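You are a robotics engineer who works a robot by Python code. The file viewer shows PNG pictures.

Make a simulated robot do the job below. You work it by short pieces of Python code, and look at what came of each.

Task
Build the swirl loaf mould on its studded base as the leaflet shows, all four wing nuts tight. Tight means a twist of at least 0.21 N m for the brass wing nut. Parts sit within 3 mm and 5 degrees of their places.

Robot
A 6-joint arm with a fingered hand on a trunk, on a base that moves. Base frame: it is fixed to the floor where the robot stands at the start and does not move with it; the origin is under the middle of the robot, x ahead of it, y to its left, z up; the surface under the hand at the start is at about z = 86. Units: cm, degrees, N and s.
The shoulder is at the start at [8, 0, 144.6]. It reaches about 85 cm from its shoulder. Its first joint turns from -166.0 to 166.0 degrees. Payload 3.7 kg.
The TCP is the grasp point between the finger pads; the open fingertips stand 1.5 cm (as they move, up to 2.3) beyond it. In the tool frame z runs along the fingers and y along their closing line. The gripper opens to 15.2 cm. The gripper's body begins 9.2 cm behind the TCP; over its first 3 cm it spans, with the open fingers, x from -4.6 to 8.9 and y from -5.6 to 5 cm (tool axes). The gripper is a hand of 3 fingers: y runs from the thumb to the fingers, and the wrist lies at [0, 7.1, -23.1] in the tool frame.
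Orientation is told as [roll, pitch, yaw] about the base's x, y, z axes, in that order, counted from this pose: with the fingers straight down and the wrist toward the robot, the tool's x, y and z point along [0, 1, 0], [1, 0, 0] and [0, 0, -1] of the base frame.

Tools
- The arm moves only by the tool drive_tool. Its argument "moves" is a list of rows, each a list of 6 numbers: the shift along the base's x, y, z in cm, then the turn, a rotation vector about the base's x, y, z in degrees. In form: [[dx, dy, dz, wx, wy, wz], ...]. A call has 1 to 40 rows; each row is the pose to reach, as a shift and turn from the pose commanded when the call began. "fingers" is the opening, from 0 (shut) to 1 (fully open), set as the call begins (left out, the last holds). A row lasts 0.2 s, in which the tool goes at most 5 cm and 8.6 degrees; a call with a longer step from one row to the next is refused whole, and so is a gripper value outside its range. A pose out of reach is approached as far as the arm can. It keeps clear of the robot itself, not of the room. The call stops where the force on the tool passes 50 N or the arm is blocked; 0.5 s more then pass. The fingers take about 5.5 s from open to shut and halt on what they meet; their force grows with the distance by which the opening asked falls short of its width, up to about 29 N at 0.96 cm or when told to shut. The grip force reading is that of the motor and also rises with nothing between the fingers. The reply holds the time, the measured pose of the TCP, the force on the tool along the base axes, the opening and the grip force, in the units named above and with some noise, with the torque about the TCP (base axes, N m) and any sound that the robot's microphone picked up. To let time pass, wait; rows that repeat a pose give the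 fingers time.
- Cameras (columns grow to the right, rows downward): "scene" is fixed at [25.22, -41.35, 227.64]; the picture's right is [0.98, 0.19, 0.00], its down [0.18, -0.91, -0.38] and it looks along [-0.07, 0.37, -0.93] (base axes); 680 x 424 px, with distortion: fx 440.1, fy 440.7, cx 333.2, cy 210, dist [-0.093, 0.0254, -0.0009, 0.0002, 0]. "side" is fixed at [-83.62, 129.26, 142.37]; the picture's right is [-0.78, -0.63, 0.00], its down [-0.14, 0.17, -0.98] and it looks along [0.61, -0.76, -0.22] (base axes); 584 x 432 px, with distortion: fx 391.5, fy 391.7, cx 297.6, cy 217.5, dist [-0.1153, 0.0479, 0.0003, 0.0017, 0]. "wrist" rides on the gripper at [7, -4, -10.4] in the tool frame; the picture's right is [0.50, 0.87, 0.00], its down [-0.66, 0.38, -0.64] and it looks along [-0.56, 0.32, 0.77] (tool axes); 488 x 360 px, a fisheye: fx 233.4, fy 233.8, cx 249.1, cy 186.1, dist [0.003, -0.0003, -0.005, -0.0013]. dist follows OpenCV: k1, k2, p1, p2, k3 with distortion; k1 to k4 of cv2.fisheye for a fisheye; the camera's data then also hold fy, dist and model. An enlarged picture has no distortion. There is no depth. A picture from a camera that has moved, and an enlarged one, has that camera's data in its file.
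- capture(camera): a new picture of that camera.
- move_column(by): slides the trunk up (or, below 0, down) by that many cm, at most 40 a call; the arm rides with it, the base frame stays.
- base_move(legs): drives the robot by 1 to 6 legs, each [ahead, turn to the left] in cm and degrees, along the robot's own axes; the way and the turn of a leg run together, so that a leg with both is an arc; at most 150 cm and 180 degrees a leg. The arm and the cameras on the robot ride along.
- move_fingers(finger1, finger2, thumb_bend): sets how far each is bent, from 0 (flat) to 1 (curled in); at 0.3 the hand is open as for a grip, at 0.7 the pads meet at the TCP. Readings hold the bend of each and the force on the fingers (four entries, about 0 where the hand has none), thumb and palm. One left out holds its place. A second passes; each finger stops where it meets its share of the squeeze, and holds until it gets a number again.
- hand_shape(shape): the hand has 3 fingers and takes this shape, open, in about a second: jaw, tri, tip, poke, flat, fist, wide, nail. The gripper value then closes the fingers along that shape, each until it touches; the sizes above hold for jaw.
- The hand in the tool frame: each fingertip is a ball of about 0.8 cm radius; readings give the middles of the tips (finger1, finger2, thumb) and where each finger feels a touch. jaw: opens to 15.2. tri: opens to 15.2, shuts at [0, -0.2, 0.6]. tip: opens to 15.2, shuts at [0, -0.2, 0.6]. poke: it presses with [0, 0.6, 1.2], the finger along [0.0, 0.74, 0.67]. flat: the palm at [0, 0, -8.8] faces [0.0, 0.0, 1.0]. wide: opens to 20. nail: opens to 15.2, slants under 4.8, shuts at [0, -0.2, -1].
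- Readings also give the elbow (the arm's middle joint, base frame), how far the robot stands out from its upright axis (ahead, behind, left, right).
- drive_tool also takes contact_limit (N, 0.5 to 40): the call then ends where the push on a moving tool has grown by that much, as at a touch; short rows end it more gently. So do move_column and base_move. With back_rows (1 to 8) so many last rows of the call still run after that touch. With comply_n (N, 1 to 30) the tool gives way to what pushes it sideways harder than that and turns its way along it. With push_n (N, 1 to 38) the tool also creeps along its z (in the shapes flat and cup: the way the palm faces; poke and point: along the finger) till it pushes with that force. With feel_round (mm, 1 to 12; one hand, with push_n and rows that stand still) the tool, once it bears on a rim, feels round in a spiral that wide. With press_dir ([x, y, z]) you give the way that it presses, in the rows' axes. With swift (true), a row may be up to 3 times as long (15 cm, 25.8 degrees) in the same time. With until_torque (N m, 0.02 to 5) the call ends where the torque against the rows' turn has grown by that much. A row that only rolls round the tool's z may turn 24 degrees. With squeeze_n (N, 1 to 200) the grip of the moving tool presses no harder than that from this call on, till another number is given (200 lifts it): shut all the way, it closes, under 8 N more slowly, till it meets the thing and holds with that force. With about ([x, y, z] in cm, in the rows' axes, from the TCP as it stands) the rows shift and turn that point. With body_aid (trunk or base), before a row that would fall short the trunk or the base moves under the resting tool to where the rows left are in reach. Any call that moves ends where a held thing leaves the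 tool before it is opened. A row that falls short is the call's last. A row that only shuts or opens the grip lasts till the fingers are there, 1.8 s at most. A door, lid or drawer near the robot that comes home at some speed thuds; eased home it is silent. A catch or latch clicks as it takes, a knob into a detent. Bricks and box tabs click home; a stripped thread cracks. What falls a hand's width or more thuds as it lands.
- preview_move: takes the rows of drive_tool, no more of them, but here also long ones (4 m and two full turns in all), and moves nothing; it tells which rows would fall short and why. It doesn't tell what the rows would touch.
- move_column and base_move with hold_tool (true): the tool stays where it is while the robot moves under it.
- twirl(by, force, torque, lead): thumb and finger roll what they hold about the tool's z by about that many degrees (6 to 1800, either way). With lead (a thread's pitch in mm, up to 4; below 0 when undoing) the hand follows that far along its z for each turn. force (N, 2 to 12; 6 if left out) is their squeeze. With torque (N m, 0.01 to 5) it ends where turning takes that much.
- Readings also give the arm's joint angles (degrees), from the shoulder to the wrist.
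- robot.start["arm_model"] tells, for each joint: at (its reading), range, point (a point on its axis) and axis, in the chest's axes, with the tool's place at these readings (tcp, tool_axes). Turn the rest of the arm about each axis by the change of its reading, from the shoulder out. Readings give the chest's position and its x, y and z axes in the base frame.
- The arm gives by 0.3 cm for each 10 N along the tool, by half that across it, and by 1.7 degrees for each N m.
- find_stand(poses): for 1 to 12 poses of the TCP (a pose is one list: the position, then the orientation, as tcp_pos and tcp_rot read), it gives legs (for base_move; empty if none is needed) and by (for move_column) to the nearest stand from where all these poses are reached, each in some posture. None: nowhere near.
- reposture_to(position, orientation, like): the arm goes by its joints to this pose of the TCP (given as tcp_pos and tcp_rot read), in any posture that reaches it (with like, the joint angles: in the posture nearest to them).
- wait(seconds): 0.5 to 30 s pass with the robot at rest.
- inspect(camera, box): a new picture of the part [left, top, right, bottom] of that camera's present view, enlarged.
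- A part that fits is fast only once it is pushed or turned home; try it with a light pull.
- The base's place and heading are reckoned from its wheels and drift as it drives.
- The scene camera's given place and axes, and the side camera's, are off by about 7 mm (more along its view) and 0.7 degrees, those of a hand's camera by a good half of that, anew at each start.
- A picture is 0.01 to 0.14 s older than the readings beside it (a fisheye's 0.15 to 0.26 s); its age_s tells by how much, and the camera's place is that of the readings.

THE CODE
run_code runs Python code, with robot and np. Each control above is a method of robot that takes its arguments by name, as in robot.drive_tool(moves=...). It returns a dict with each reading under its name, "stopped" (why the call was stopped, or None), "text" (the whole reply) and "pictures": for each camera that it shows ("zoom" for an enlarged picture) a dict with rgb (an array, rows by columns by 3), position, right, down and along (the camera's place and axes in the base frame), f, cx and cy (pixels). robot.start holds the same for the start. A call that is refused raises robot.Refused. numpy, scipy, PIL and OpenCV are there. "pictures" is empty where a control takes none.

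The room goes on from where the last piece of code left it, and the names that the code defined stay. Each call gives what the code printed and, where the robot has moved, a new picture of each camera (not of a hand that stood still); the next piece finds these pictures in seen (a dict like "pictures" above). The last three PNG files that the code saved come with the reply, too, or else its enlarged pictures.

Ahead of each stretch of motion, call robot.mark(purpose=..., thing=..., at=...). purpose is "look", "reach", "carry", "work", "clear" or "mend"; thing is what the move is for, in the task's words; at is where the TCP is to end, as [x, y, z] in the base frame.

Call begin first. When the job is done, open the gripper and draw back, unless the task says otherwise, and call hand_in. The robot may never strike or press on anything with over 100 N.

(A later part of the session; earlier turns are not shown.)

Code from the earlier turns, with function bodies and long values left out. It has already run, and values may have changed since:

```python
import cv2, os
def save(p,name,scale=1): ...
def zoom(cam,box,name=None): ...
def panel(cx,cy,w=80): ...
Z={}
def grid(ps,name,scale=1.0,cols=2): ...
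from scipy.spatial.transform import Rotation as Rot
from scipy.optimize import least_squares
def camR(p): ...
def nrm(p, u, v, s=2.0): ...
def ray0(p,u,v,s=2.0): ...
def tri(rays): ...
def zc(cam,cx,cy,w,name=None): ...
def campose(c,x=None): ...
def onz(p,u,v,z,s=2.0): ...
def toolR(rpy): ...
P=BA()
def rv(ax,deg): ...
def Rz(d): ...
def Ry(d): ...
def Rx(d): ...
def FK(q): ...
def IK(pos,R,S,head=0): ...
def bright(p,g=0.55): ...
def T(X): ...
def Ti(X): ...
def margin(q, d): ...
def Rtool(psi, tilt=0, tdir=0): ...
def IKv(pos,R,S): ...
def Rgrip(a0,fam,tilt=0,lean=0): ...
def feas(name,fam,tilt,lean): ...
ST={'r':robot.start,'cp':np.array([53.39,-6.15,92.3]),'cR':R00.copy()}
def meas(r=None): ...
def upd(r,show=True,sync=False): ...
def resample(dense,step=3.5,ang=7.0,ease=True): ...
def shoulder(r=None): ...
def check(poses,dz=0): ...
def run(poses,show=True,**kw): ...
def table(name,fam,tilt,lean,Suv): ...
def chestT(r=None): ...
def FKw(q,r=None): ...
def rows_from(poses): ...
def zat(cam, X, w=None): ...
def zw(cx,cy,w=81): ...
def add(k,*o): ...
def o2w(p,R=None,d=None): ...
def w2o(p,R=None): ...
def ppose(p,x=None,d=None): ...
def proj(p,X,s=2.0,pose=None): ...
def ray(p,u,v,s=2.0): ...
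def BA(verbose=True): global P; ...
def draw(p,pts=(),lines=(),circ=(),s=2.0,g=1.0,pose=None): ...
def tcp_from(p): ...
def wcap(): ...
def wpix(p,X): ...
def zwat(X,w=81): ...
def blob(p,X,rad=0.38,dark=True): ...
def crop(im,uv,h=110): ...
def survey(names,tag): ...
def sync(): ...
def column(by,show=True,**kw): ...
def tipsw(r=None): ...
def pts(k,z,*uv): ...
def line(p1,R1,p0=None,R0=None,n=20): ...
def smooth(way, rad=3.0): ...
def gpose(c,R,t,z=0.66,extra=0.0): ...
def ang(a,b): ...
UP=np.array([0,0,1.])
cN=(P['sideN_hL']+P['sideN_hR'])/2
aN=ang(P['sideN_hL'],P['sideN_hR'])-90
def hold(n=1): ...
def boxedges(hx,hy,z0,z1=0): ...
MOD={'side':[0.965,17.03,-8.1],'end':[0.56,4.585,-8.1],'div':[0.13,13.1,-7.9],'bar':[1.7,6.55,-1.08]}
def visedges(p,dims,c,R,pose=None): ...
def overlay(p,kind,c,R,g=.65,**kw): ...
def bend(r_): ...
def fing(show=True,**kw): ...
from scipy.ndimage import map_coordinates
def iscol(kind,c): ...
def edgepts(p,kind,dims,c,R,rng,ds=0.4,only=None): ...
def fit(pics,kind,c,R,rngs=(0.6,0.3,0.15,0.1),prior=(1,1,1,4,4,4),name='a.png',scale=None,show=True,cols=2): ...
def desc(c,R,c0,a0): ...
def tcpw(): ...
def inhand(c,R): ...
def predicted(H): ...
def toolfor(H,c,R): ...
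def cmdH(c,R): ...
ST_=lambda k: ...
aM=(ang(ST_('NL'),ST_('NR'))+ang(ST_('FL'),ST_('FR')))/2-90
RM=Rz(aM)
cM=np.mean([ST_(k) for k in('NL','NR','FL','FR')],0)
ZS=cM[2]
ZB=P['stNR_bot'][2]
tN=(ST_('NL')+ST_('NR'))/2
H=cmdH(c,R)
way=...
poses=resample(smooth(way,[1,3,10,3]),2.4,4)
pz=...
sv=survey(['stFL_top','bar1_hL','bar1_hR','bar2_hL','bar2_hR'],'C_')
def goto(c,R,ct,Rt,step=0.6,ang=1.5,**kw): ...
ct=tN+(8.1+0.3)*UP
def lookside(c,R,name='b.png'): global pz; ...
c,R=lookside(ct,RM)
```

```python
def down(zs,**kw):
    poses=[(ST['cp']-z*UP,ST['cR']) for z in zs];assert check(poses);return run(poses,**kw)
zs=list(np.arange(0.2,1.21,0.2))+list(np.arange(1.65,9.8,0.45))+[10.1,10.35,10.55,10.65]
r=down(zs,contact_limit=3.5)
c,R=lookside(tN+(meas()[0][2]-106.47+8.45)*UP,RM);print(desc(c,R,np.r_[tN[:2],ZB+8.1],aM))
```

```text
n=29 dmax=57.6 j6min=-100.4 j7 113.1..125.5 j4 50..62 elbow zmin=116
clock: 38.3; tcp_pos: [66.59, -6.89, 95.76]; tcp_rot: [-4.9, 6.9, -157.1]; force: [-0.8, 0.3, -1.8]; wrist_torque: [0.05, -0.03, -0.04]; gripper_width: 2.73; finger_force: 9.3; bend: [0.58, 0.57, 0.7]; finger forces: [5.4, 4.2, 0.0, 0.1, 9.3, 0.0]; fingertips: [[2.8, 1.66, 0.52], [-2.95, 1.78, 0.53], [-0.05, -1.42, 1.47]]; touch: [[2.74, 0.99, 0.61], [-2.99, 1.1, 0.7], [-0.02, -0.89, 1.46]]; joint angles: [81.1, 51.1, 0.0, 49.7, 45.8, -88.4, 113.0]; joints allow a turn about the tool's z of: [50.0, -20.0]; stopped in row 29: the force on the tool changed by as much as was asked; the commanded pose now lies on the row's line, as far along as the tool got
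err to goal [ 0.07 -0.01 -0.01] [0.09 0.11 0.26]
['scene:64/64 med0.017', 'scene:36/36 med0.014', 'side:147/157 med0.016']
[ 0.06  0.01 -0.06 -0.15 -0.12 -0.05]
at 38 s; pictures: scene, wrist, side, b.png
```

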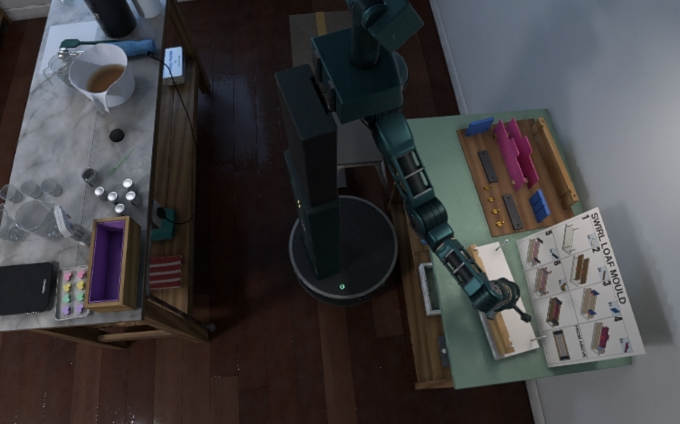

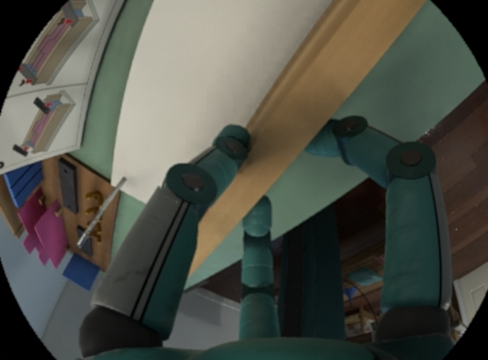

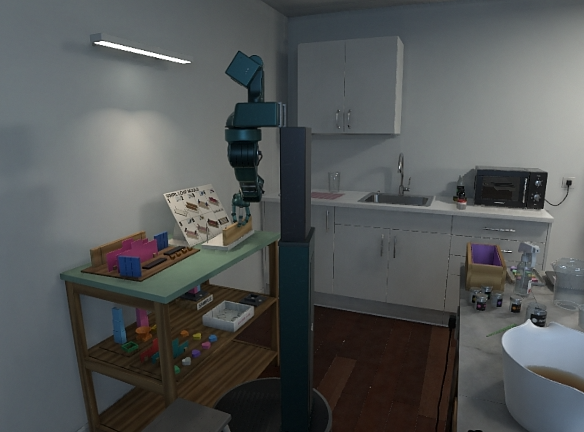

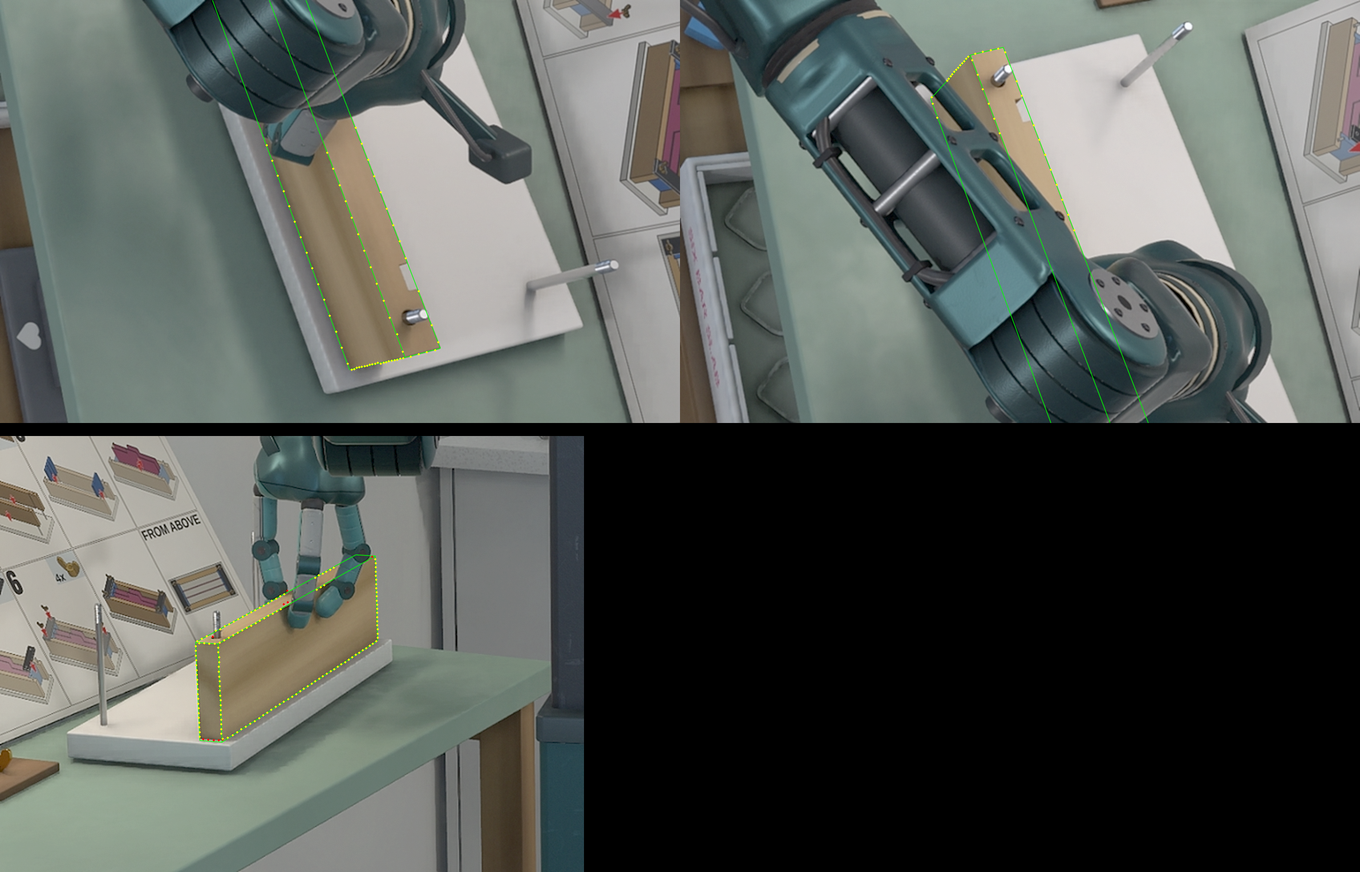

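```python
PLACED={'sideN':(c,R)}
robot.mark(purpose='clear',thing='near side board',at=(ST['cp']+8*UP).tolist())
r=fing(finger1=bend(4.6),finger2=bend(4.6),thumb_bend=bend(2.6))
cF=(P['sideF_hL']+P['sideF_hR'])/2;aF=ang(P['sideF_hL'],P['sideF_hR'])-90;tF=(ST_('FL')+ST_('FR'))/2
S0=o2w(shoulder()[0]);zz=np.arange(123,142,2.);S=np.array([[S0[0],S0[1],z] for z in zz]);print(zz)
for tilt in (14,17,20):
  for lean in (6,10,14):
    R0=Rgrip(aF,180,tilt,lean);R1=Rgrip(aM,180,tilt+5,lean)
    print(tilt,lean,*[np.round(IKv(p,R_,S)[0]).astype(int) for p,R_ in ((cF-1.3*UP,R0),(cF+12*UP,Rz(5)@R0),(tF+7.8*UP,R1),(tF-3.4*UP,R1))])
```

```text
clock: 39.5; tcp_pos: [66.5, -6.79, 95.81]; tcp_rot: [-4.9, 6.9, -157.1]; force: [0.0, -0.3, -0.2]; mean force: [-0.28, 0.28, -0.68]; wrist_torque: [0.06, 0.01, 0.0]; gripper_width: 5.18; finger_force: 0.1; bend: [0.5, 0.5, 0.61]; finger forces: [0.0, 0.1, 0.1, 0.0, 0.0, 0.1]; fingertips: [[4.13, 2.37, 0.62], [-4.13, 2.35, 0.63], [-0.03, -2.9, 0.81]]; joint angles: [81.2, 51.0, 0.0, 49.9, 45.8, -88.6, 113.0]
[123. 125. 127. 129. 131. 133. 135. 137. 139. 141.]
14 6 [ 1  1  2  4  5  7  4  0 -4 -8] [ 2  3  3  4  5  5  6  8  9 10] [16 16 16 16 15 14 12 11  8  6] [ 13  11   9   7   4   2  -2  -5  -9 -13]
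14 10 [  2   3   4   6   8   5   2  -2  -6 -10] [ 2  3  3  4  5  6  8  9 11 10] [ 8  8  8  8  7  6  5  3  1 -1] [  5   4   2  -1  -3  -6  -9 -13 -16 -20]
14 14 [  3   5   7   9   6   3  -1  -4  -8 -13] [ 2  3  4  5  6  8  9 11  9  7] [ 1  1  1  0  0 -2 -3 -5 -7 -9] [ -2  -4  -6  -8 -11 -14 -17 -20 -24 -28]
17 6 [ 1  2  3  4  6  8  7  3 -1 -5] [ 2  2  3  4  5  6  7  8  9 11] [18 18 18 17 16 15 13 12  9  7] [ 14  12  10   8   5   2  -1  -5  -9 -13]
17 10 [ 2  3  5  7  9  9  5  1 -3 -7] [ 2  3  4  4  6  7  8 10 11 13] [10 10 10  9  9  7  6  4  2 -1] [  6   5   3   0  -2  -5  -9 -12 -16 -20]
17 14 [  4   5   7  10  10   6   3  -1  -5 -10] [ 2  3  4  5  7  8 10 12 13 11] [ 3  3  2  2  1  0 -2 -4 -6 -9] [ -1  -3  -5  -8 -10 -13 -16 -20 -24 -28]
20 6 [ 1  2  3  5  6  8 11  7  2 -2] [ 2  3  3  4  5  6  7  9 10 12] [19 19 19 18 17 16 14 12 10  7] [ 15  13  11   8   5   2  -1  -5  -9 -13]
20 10 [ 3  4  6  8 10 12  8  4  0 -4] [ 2  3  4  5  6  7  9 10 12 14] [12 12 11 11 10  8  7  5  2  0] [  7   5   3   1  -2  -5  -9 -12 -16 -21]
20 14 [ 4  6  8 11 13 10  6  2 -2 -7] [ 2  3  4  6  7  9 10 12 15 14] [ 4  4  4  3  2  1 -1 -3 -6 -8] [  0  -2  -5  -7 -10 -13 -16 -20 -24 -28]
at 39 s; pictures: scene, wrist, side
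```

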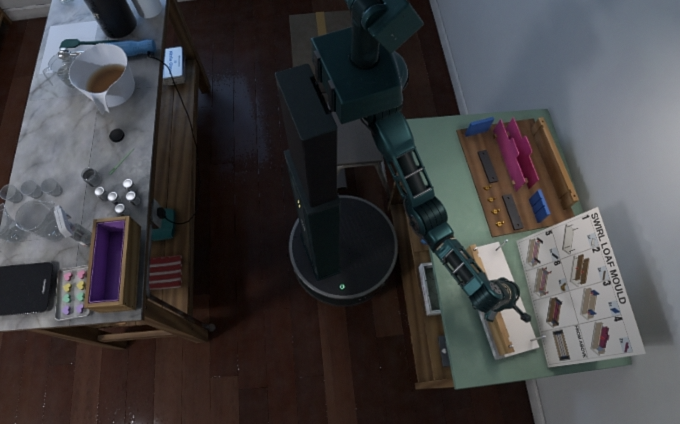

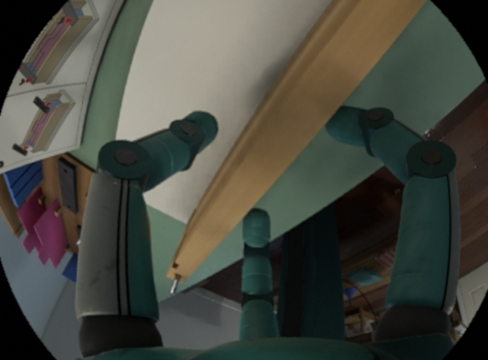

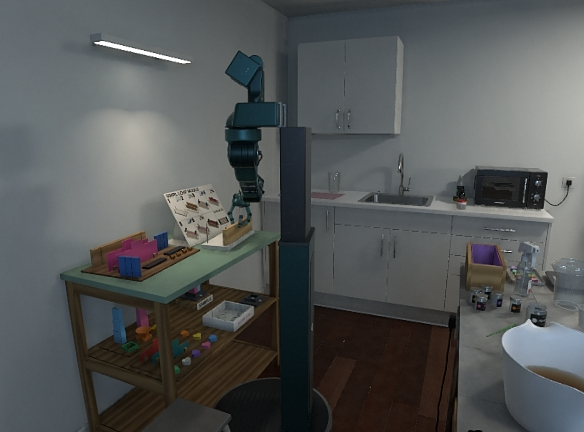

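```python
Rg=Rgrip(aF,180,14,5.5)
g=w2o(cF-1.75*UP-Rg@np.array([0,-0.1,0.66]),Rg)
cp,cR=ST['cp'],ST['cR']
way=[(cp+8*UP,cR),w2o(Ti([74,8,106]),Rgrip(aM,180,8,5)),(g[0]+10*UP,g[1])]
poses=resample(smooth(way,[4,10]),3.5,5)
assert check(poses)
robot.mark(purpose='reach',thing='far side board',at=g[0].tolist())
r=run(poses,show=False);print(r['stopped'])
r=column(-5)
pw=[zw(280,110,200),zwat(P['sideF_hL'],100)]
c,R=fit(pw,'side',cF,Rz(aF),name='a.png');print('far side seen by wrist',desc(c,R,cF,aF))
c,R=lookside(*PLACED['sideN']);print(desc(c,R,np.r_[tN[:2],ZB+8.1],aM));PLACED['sideN']=(c,R)
print(tcp_from(wcap())[0]-ST['cp'])
```

```text
n=22 dmax=57.5 j6min=-105.1 j7 114.5..170.9 j4 52..112 elbow zmin=108
None
clock: 45.5; tcp_pos: [87.75, 47.7, 98.74]; tcp_rot: [-5.5, 13.8, -159.2]; force: [-0.6, -0.1, 0.0]; wrist_torque: [0.0, -0.02, -0.03]; gripper_width: 4.97; finger_force: 0.1; bend: [0.5, 0.5, 0.61]; finger forces: [0.0, 0.1, 0.0, 0.0, 0.0, 0.0]; fingertips: [[4.13, 2.37, 0.62], [-4.13, 2.35, 0.63], [0.03, -2.66, 0.61]]; joint angles: [19.4, 54.8, 0.0, 55.7, 13.4, -58.0, 171.2]
['wrist:79/79 med0.013', 'wrist:49/50 med0.011']
far side seen by wrist [ 0.07 -1.05  0.97 -1.2   0.43  0.46]
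['scene:89/89 med0.008', 'scene:92/92 med0.008', 'side:170/188 med0.018']
[ 0.03  0.01 -0.11  0.07 -0.64  0.03]
[-0.26  0.    0.18]
at 45 s; pictures: scene, wrist, side, a.png, b.png
```

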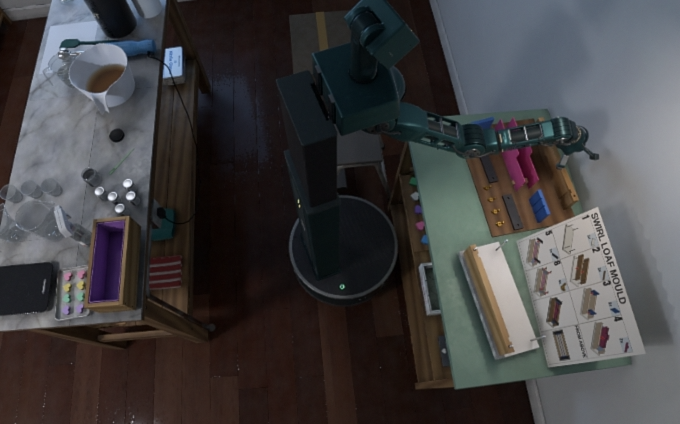

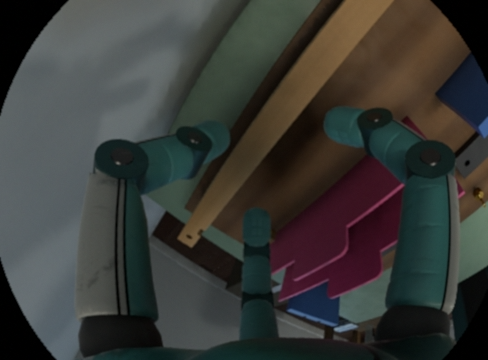

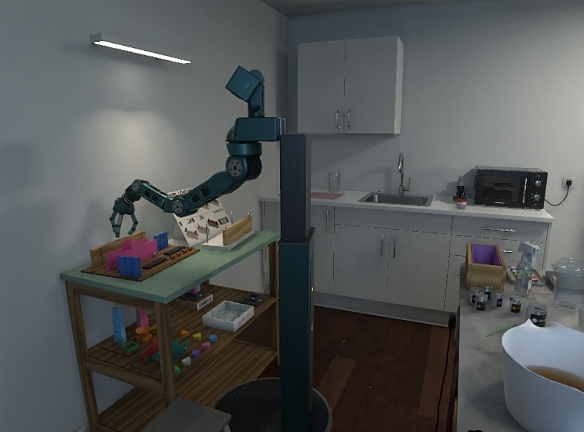

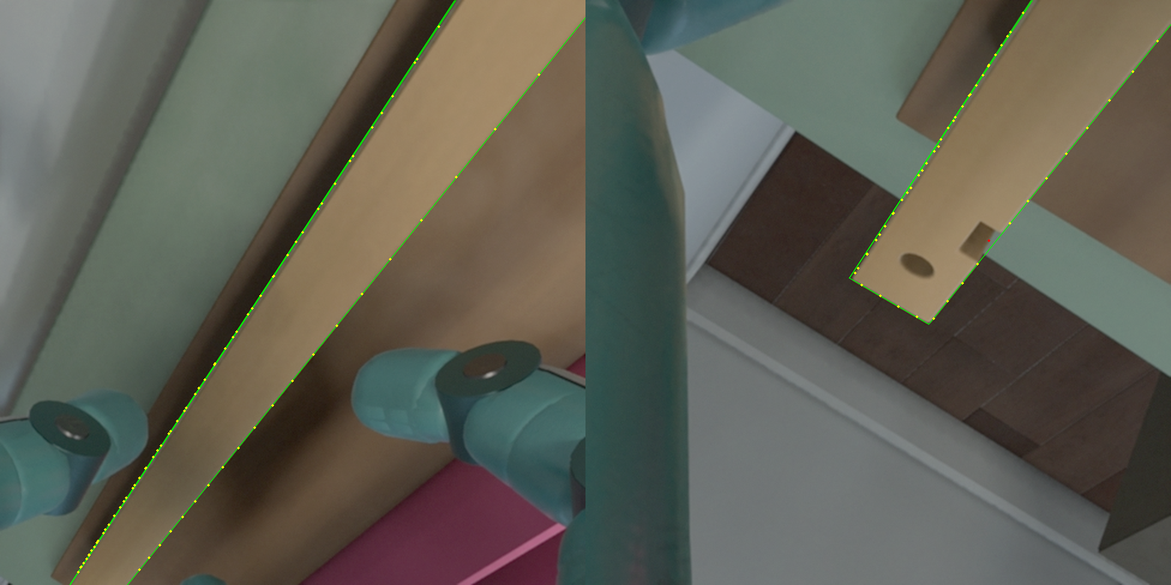

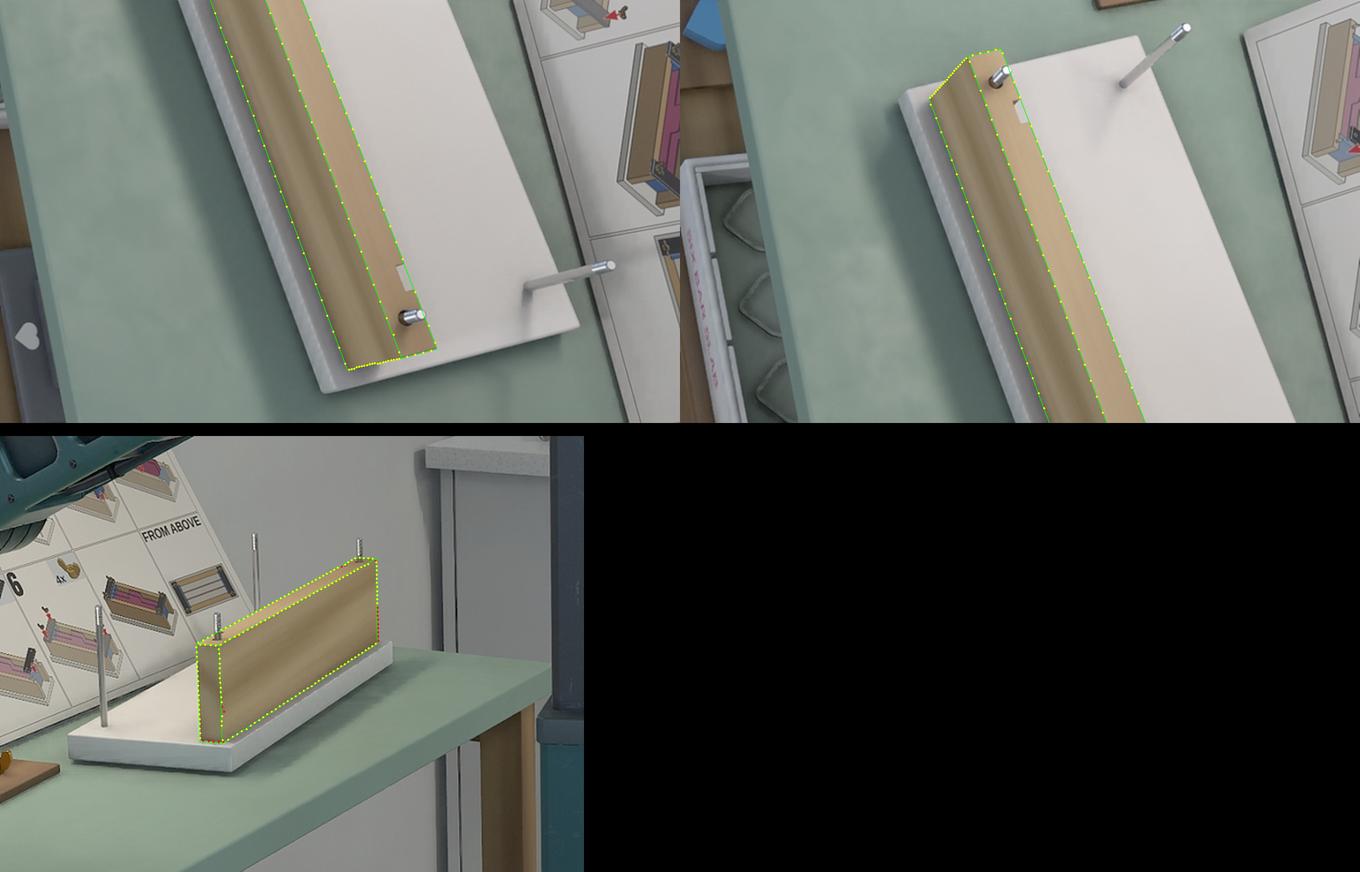

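```python
for hx,hz in ((0.965,8.1),(0.965,8.0),(1.0,8.0),(1.0,7.95),(0.985,7.97)):
    MOD['side']=[hx,17.03,-hz];c,R=fit(pz,'side',*PLACED['sideN'],name=None);print(hx,hz,desc(c,R,np.r_[tN[:2],ZB+hz],aM))
def tipcheck(name='c.png'):
    t=tipsw();m=t.mean(0)
    grid([crop(draw(p,circ=[(x,.9) for x in t],g=.7),proj(p,m),220) for p in (zat('side',m),zat('scene',m))],name,1.2)
tipcheck()
```

```text
['scene:89/89 med0.008', 'scene:92/92 med0.009', 'side:170/188 med0.017']
0.965 8.1 [ 0.03  0.01 -0.11  0.07 -0.64  0.03]
['scene:89/89 med0.014', 'scene:91/91 med0.010', 'side:179/186 med0.012']
0.965 8.0 [ 0.04  0.01 -0.02  0.03 -0.28 -0.01]
['scene:89/90 med0.021', 'scene:92/92 med0.014', 'side:184/188 med0.021']
1.0 8.0 [ 0.05  0.01 -0.03  0.04 -0.43 -0.  ]
['scene:87/88 med0.020', 'scene:92/92 med0.013', 'side:181/186 med0.020']
1.0 7.95 [ 0.05  0.01  0.01  0.05 -0.24 -0.02]
['scene:88/88 med0.010', 'scene:91/91 med0.010', 'side:178/185 med0.018']
0.985 7.97 [ 0.05  0.01 -0.    0.06 -0.26  0.01]
at 45 s; pictures: c.png
```

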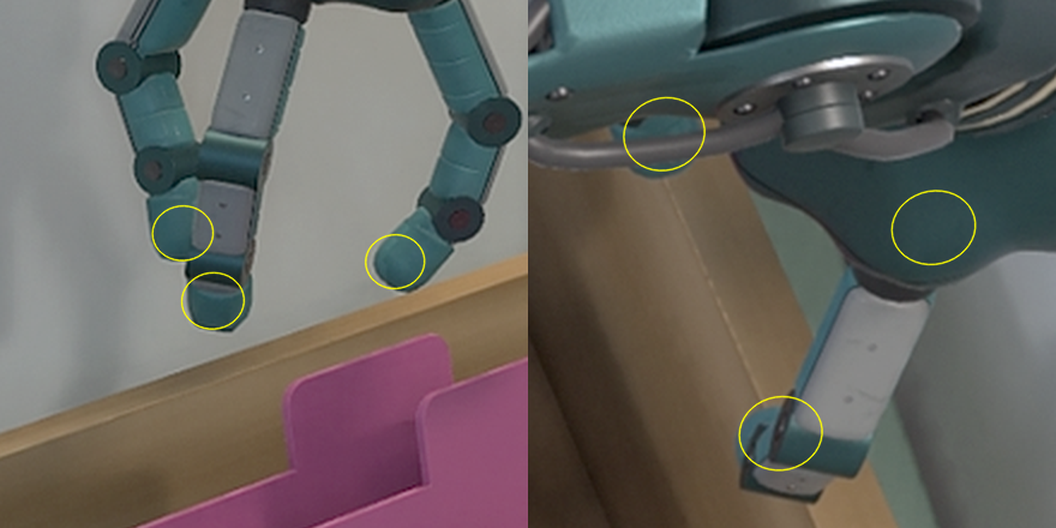

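```python
MOD['side']=[0.975,17.03,-7.98];HS=7.98;MOD['end'][2]=-HS
g=(g[0]+Rz(aF)@[0.12,0,0],g[1])
poses=resample(line(*g),1.2,3);assert check(poses)
r=run(poses)
tp=[Rz(-aF)@(t-cF) for t in tipsw()];print(tp)
if not r['stopped'] and max(r['finger forces'])<1 and tp[0][0]<-1.8 and tp[2][0]>1.8:
    r=fing(finger1=bend(3.0),finger2=bend(3.0),thumb_bend=0.8)
    pz=[zat('scene',cF+[2,-3,0],150),zat('side',cF,100)]
    c,R=fit(pz,'side',cF,Rz(aF));print(desc(c,R,cF,aF))
```

```text
n=7 dmax=58.1 j6min=-56.7 j7 168.0..170.7 j4 47..55 elbow zmin=113
clock: 47.1; tcp_pos: [87.8, 47.73, 93.66]; tcp_rot: [-5.6, 13.7, -159.2]; force: [0.1, 0.5, -0.3]; wrist_torque: [-0.01, 0.0, -0.01]; gripper_width: 4.97; finger_force: 0.0; bend: [0.5, 0.5, 0.61]; finger forces: [0.1, 0.1, 0.0, 0.1, 0.1, 0.1]; fingertips: [[4.13, 2.37, 0.62], [-4.13, 2.35, 0.63], [0.03, -2.66, 0.61]]; joint angles: [19.4, 53.1, 0.0, 48.4, 15.1, -49.2, 168.3]; joints allow a turn about the tool's z of: [0.0, -40.0]
err to goal [-0.25  0.05  0.07] [-0.02  0.31 -0.07]
[array([-2.45, -4.06, -2.6 ]), array([-2.62,  4.16, -1.85]), array([ 2.34,  0.02, -1.01])]
clock: 48.3; tcp_pos: [87.82, 47.6, 93.86]; tcp_rot: [-5.3, 13.8, -159.0]; force: [-1.0, 0.4, 2.7]; mean force: [-0.84, -0.19, 1.13]; wrist_torque: [-0.09, 0.1, 0.02]; gripper_width: 3.02; finger_force: 20.8; bend: [0.54, 0.55, 0.67]; finger forces: [9.5, 11.2, 0.0, 0.0, 19.7, 0.0]; fingertips: [[3.19, 1.94, 0.86], [-3.1, 1.79, 0.78], [0.0, -1.38, 0.65]]; touch: [[3.2, 1.26, 0.95], [-3.11, 1.24, 0.96], [-0.01, -0.83, 0.52]]; joint angles: [19.4, 53.2, 0.0, 48.4, 14.7, -49.5, 168.5]
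['scene:114/124 med0.012', 'side:123/130 med0.017']
[-0.85  0.01  0.08  0.   -6.38 -0.04]
at 48 s; pictures: scene, wrist, side, a.png
```

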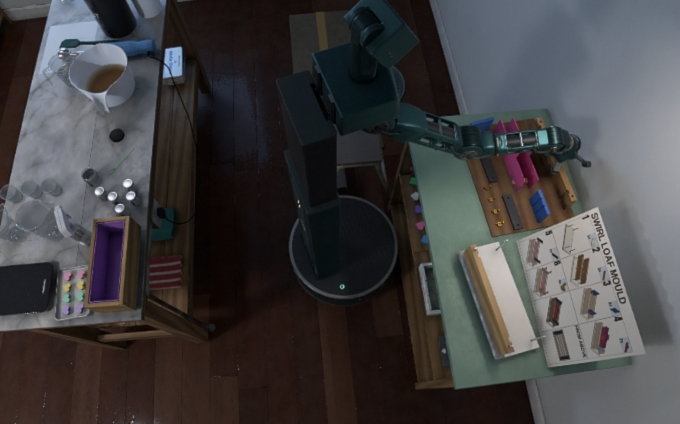

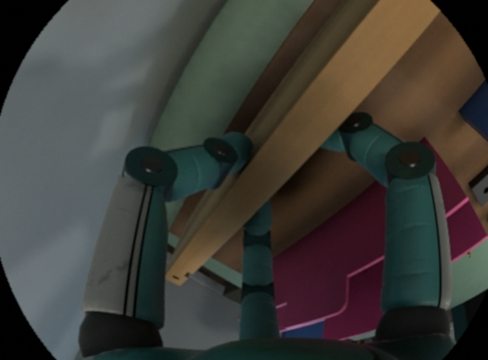

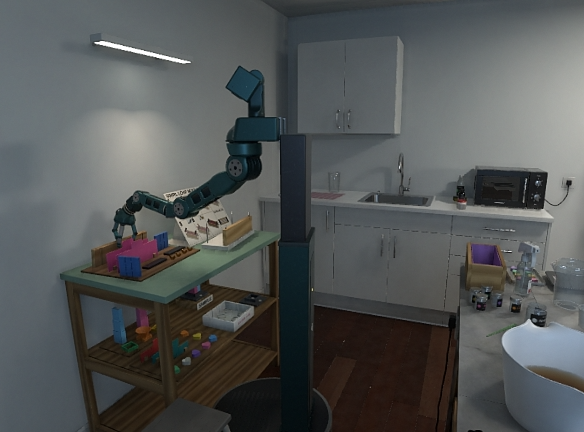

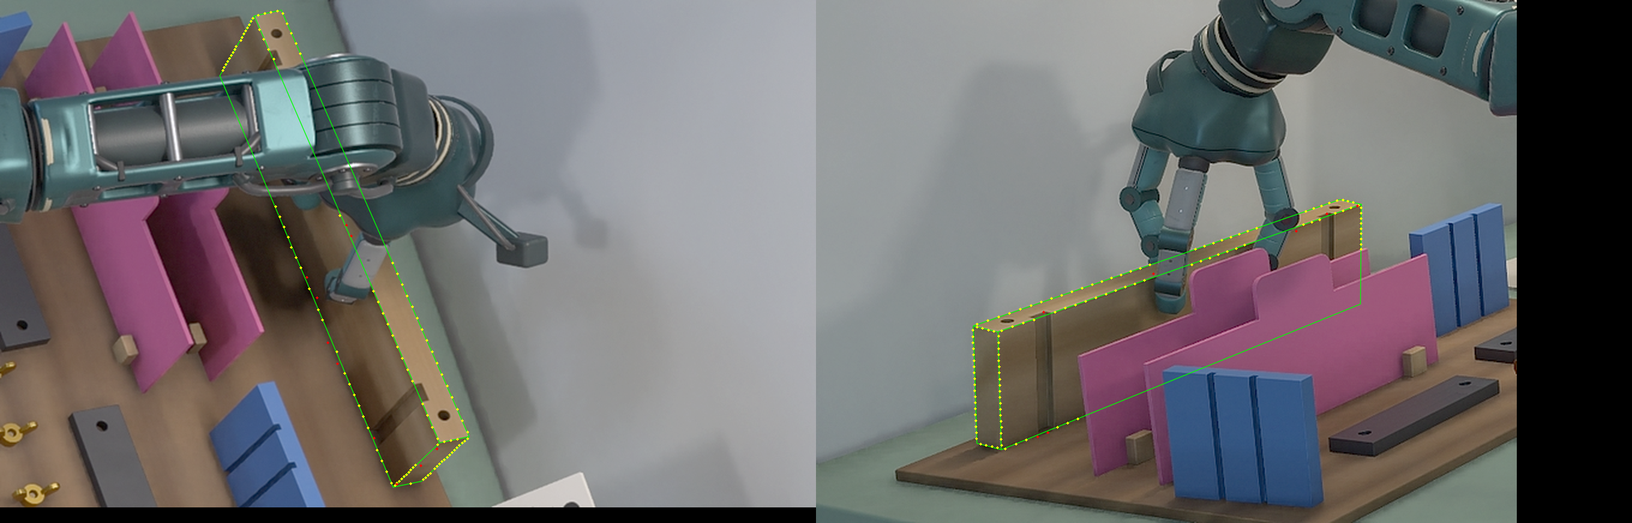

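```python
H=cmdH(c,R)
robot.mark(purpose='carry',thing='far side board',at=w2o(tF-3*UP).tolist())
poses=[(ST['cp']+dz*UP,Rz(dz*0.6)@ST['cR']) for dz in (0.25,0.6,1.1,1.8,2.6,3.2,3.5)];assert check(poses)
r=run(poses)
c,R=predicted(H)
pz=[zat('scene',c+[1,-3,-3],150),zat('side',c-3*UP,100)]
c,R=fit(pz,'side',c,R,rngs=(0.9,0.6,0.3,0.15,0.1));print(desc(c,R,cF,aF))
H=cmdH(c,R)
for z in (ZS+HS+1,ZB+HS):
    g=toolfor(H,np.r_[tF[:2],z],RM);check([g])
```

```text
n=7 dmax=58.1 j6min=-54.6 j7 167.0..167.9 j4 47..51 elbow zmin=113
clock: 50.2; tcp_pos: [87.9, 47.74, 97.13]; tcp_rot: [-5.3, 13.6, -157.4]; force: [1.0, 0.4, -4.0]; wrist_torque: [-0.04, -0.03, 0.01]; gripper_width: 3.03; finger_force: 19.7; bend: [0.54, 0.56, 0.67]; finger forces: [9.1, 11.0, 0.0, 0.0, 19.6, 0.0]; fingertips: [[3.19, 1.94, 0.89], [-3.0, 1.77, 0.76], [0.0, -1.38, 0.65]]; touch: [[3.24, 1.27, 0.93], [-3.04, 1.22, 0.82], [-0.03, -0.82, 0.62]]; joint angles: [19.6, 54.7, 0.0, 52.6, 15.5, -55.4, 168.0]; joints allow a turn about the tool's z of: [0.0, -40.0]
err to goal [-0.15  0.06  0.04] [-0.33  0.29 -0.45]
['scene:111/118 med0.013', 'side:132/136 med0.012']
[-0.75  0.03  3.29  0.25 -8.81  0.91]
n=1 dmax=59.6 j6min=-90.0 j7 124.3..124.3 j4 35..35 elbow zmin=124
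n=1 dmax=60.9 j6min=-73.3 j7 108.4..108.4 j4 14..14 elbow zmin=123
at 50 s; pictures: scene, wrist, side, a.png
```

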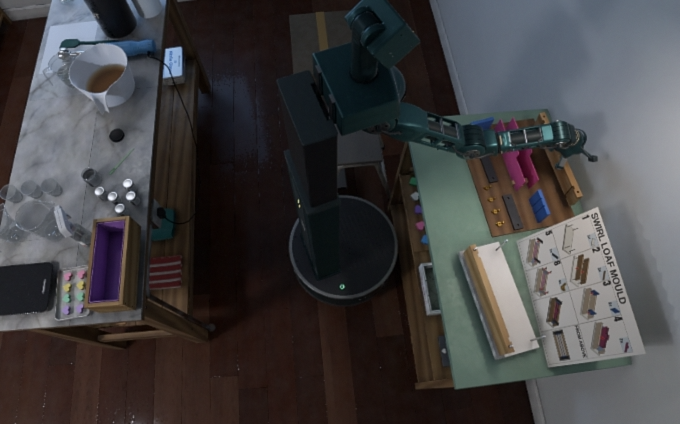

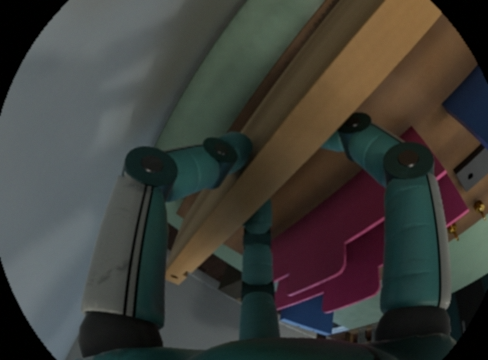

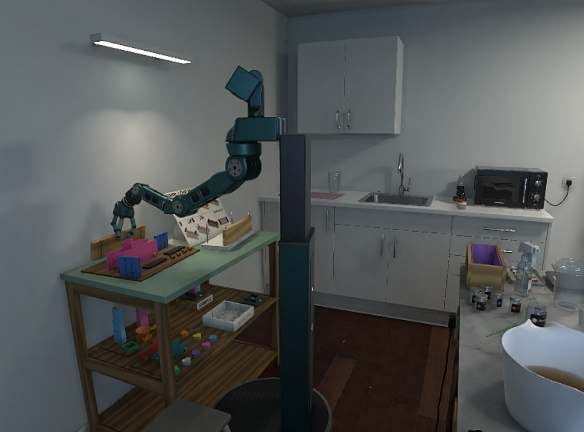

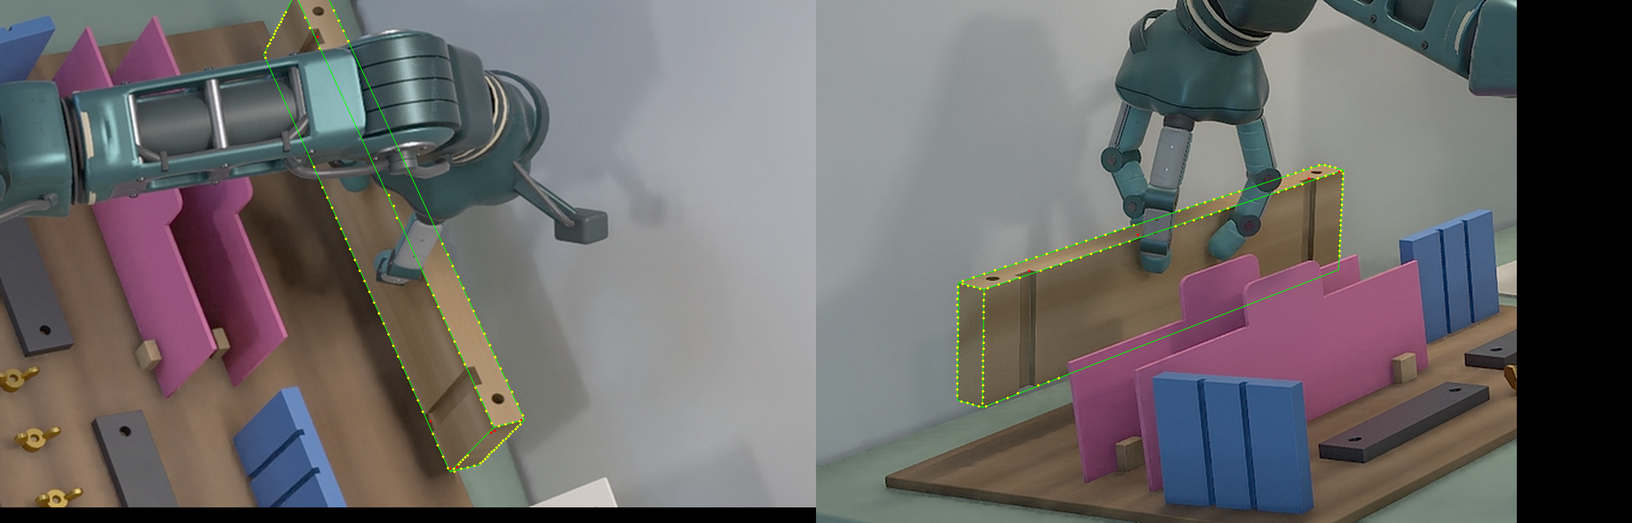

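```python
Rl=Rz(aM+3)@Ry(-7)
way=[toolfor(H,[c[0],c[1],109],Rl),toolfor(H,Ti([77,16,109]),Rz(aM+3)@Ry(-4)),toolfor(H,Ti([72.3,-17,109]),RM),toolfor(H,tF+(HS+1.1)*UP,RM)]
poses=resample(smooth(way,[3,9,3]),2.4,4)
if check(poses):
    print(robot.preview_move(moves=rows_from(poses))['text'])
    r=run(poses)
    c,R=lookside(*predicted(H));print(desc(c,R,tF+HS*UP,aM))
```

```text
n=31 dmax=59.6 j6min=-110.7 j7 124.3..171.4 j4 35..112 elbow zmin=108
every row is in reach
fingertips at the last pose, as now bent (base frame): [[75.6, -5.9, 105.4], [73.1, -0.3, 106.2], [77.1, -1.7, 106.3]]
clock: 57.2; tcp_pos: [75.81, -2.3, 106.63]; tcp_rot: [-5.3, 5.2, -154.7]; force: [0.3, 0.6, -3.6]; wrist_torque: [-0.04, -0.02, 0.0]; gripper_width: 3.03; finger_force: 20.3; bend: [0.54, 0.56, 0.67]; finger forces: [9.1, 11.1, 0.0, 0.0, 20.1, 0.0]; fingertips: [[3.19, 1.94, 0.89], [-2.94, 1.68, 0.69], [0.0, -1.38, 0.65]]; touch: [[3.24, 1.35, 0.88], [-2.89, 1.12, 0.79], [-0.05, -0.74, 0.65]]; joint angles: [70.9, 72.2, 0.0, 38.1, 42.2, -90.9, 125.3]; joints allow a turn about the tool's z of: [40.0, -10.0]
err to goal [-0.25  0.03 -0.01] [-0.17 -0.1  -0.04]
['scene:64/68 med0.021', 'scene:36/36 med0.017', 'side:150/158 med0.012']
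[-0.21  0.18  1.04  0.02 -1.45  0.1 ]
at 57 s; pictures: scene, wrist, side, b.png
```

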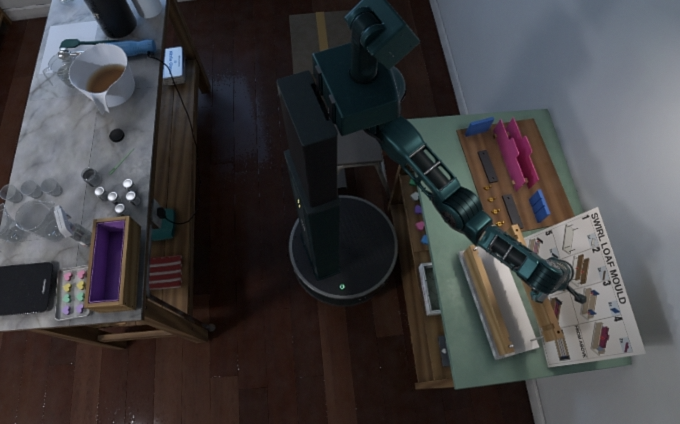

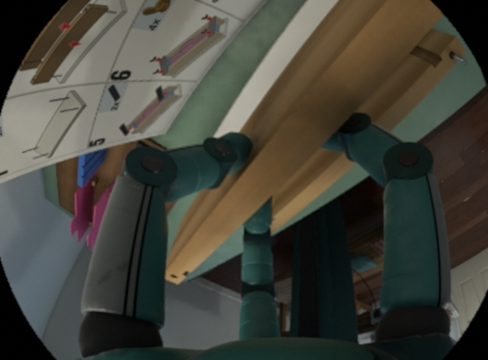

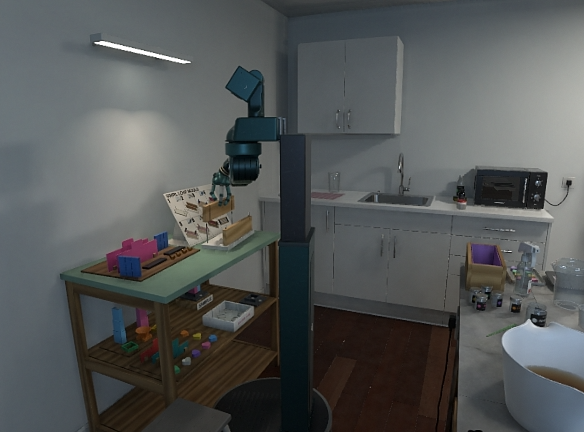

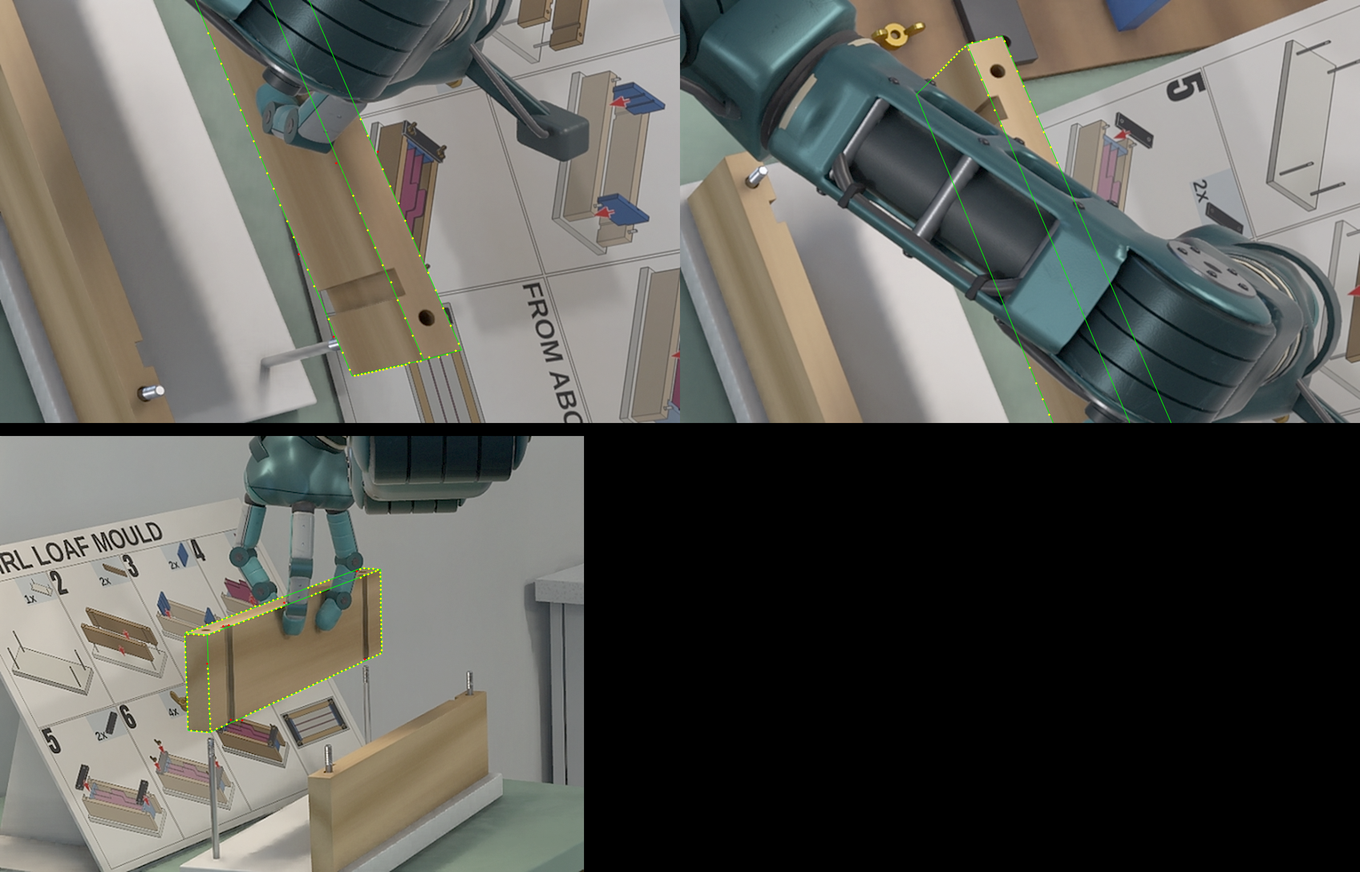

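```python
def studcheck(keys=('NL','NR','FL','FR')):
    for k in keys:
        p=zat('scene',ST_(k));uv=blob(p,ST_(k),0.22,False);print(k,Rz(-aM)@(onz(p,*uv,ZS)-ST_(k)),end='; ')
    print()
studcheck(('NL','NR'))
ct=tF+(HS+0.3)*UP
r=goto(c,R,ct,RM@Ry(0.15))
c,R=lookside(ct,RM);print(desc(c,R,tF+HS*UP,aM))
print([Rz(-aM)@(c+R@[0,s_*15.27,-HS]-ST_(k)) for s_,k in((1,'FL'),(-1,'FR'))])
```

```text
NL [ 0.01  0.07 -0.01]; NR [-0.03  0.01 -0.01]; 
n=2 dmax=60.1 j6min=-89.3 j7 123.1..124.1 j4 31..34 elbow zmin=124
clock: 58.0; tcp_pos: [76.16, -2.31, 105.94]; tcp_rot: [-5.4, 3.4, -154.8]; force: [-0.2, 0.2, -3.3]; wrist_torque: [0.0, 0.02, 0.02]; gripper_width: 3.03; finger_force: 19.3; bend: [0.54, 0.56, 0.67]; finger forces: [9.2, 11.1, 0.0, 0.0, 20.1, 0.0]; fingertips: [[3.19, 1.94, 0.89], [-2.94, 1.68, 0.69], [0.0, -1.38, 0.65]]; touch: [[3.2, 1.25, 0.9], [-2.84, 1.09, 0.83], [0.09, -0.83, 0.54]]; joint angles: [70.2, 74.1, 0.0, 32.8, 40.6, -88.9, 123.7]; joints allow a turn about the tool's z of: [40.0, 0.0]
err to goal [-0.14  0.11  0.05] [-0.18  0.11 -0.03]
['scene:70/71 med0.018', 'scene:30/30 med0.018', 'side:152/163 med0.010']
[0.01 0.03 0.33 0.07 0.25 0.06]
[array([-0.02,  0.04,  0.36]), array([-0.02,  0.04,  0.3 ])]
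at 58 s; pictures: scene, wrist, side, b.png
```

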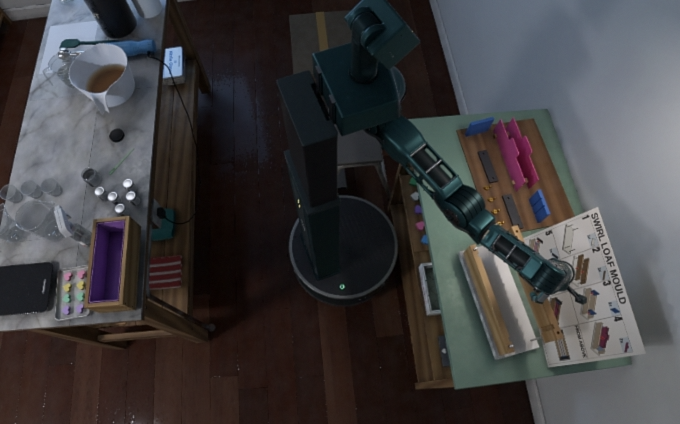

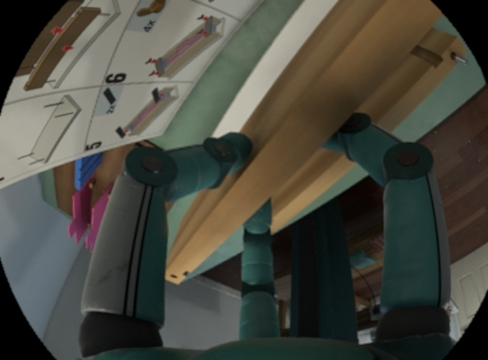

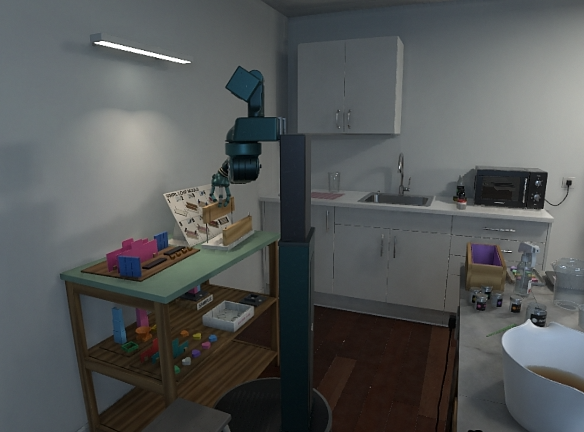

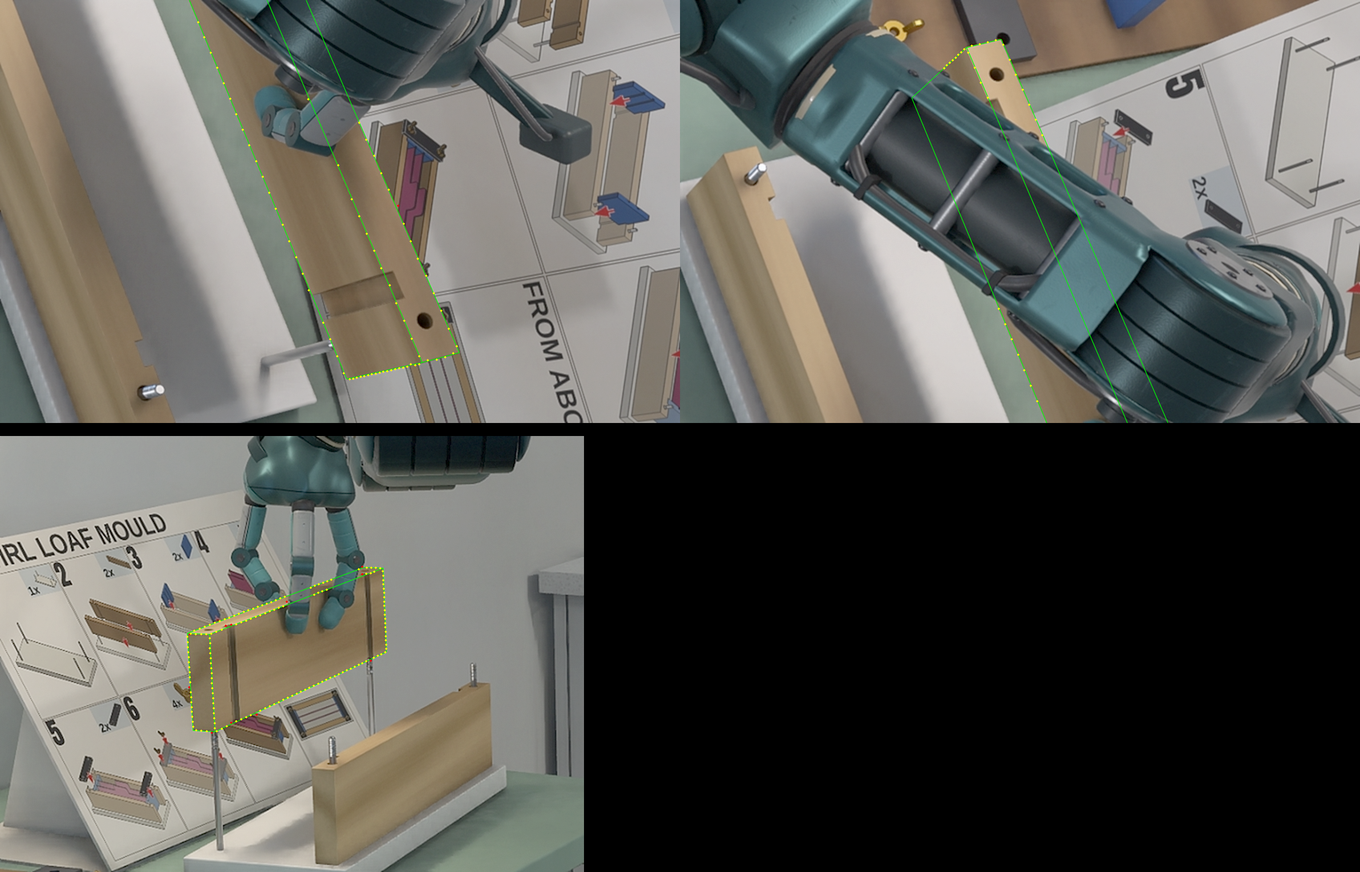

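```python
r=down([0.2,0.4,0.6,0.8,1.05,1.4,1.8],contact_limit=3.5)
if not r['stopped']:
    r=column(-8.75,contact_limit=4.0)
c,R=lookside(tF+(meas()[0][2]-105.94+HS+0.33)*UP,RM);print(desc(c,R,np.r_[tF[:2],ZB+HS],aM))
```

```text
n=7 dmax=60.1 j6min=-87.8 j7 121.6..123.0 j4 30..31 elbow zmin=124
clock: 59.9; tcp_pos: [76.22, -2.35, 104.22]; tcp_rot: [-5.4, 3.6, -154.7]; force: [-0.4, 0.2, -3.3]; wrist_torque: [-0.02, -0.01, -0.02]; gripper_width: 3.03; finger_force: 20.5; bend: [0.54, 0.56, 0.67]; finger forces: [9.1, 11.0, 0.0, 0.0, 20.1, 0.0]; fingertips: [[3.19, 1.94, 0.89], [-2.94, 1.68, 0.69], [0.0, -1.38, 0.65]]; touch: [[3.24, 1.28, 0.9], [-2.95, 1.09, 0.83], [0.04, -0.84, 0.59]]; joint angles: [70.2, 73.0, 0.0, 31.5, 40.6, -87.0, 122.2]; joints allow a turn about the tool's z of: [40.0, 0.0]
err to goal [-0.08  0.07  0.13] [-0.09 -0.07  0.07]
clock: 65.8; tcp_pos: [76.17, -2.34, 95.47]; tcp_rot: [-5.4, 3.6, -154.7]; force: [0.4, -0.1, -3.9]; wrist_torque: [-0.01, -0.03, 0.01]; gripper_width: 3.03; finger_force: 20.2; bend: [0.54, 0.56, 0.67]; finger forces: [9.1, 11.0, 0.1, 0.1, 20.2, 0.0]; fingertips: [[3.19, 1.94, 0.89], [-2.94, 1.68, 0.69], [0.0, -1.38, 0.65]]; touch: [[3.19, 1.23, 0.93], [-2.84, 1.06, 0.79], [0.05, -0.77, 0.62]]; joint angles: [70.2, 73.0, 0.0, 31.3, 40.6, -86.8, 122.0]
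['scene:67/67 med0.022', 'scene:31/31 med0.019', 'side:124/141 med0.022']
[ 0.08 -0.05  0.01  0.02  0.11  0.03]
at 66 s; pictures: scene, wrist, side, b.png
```

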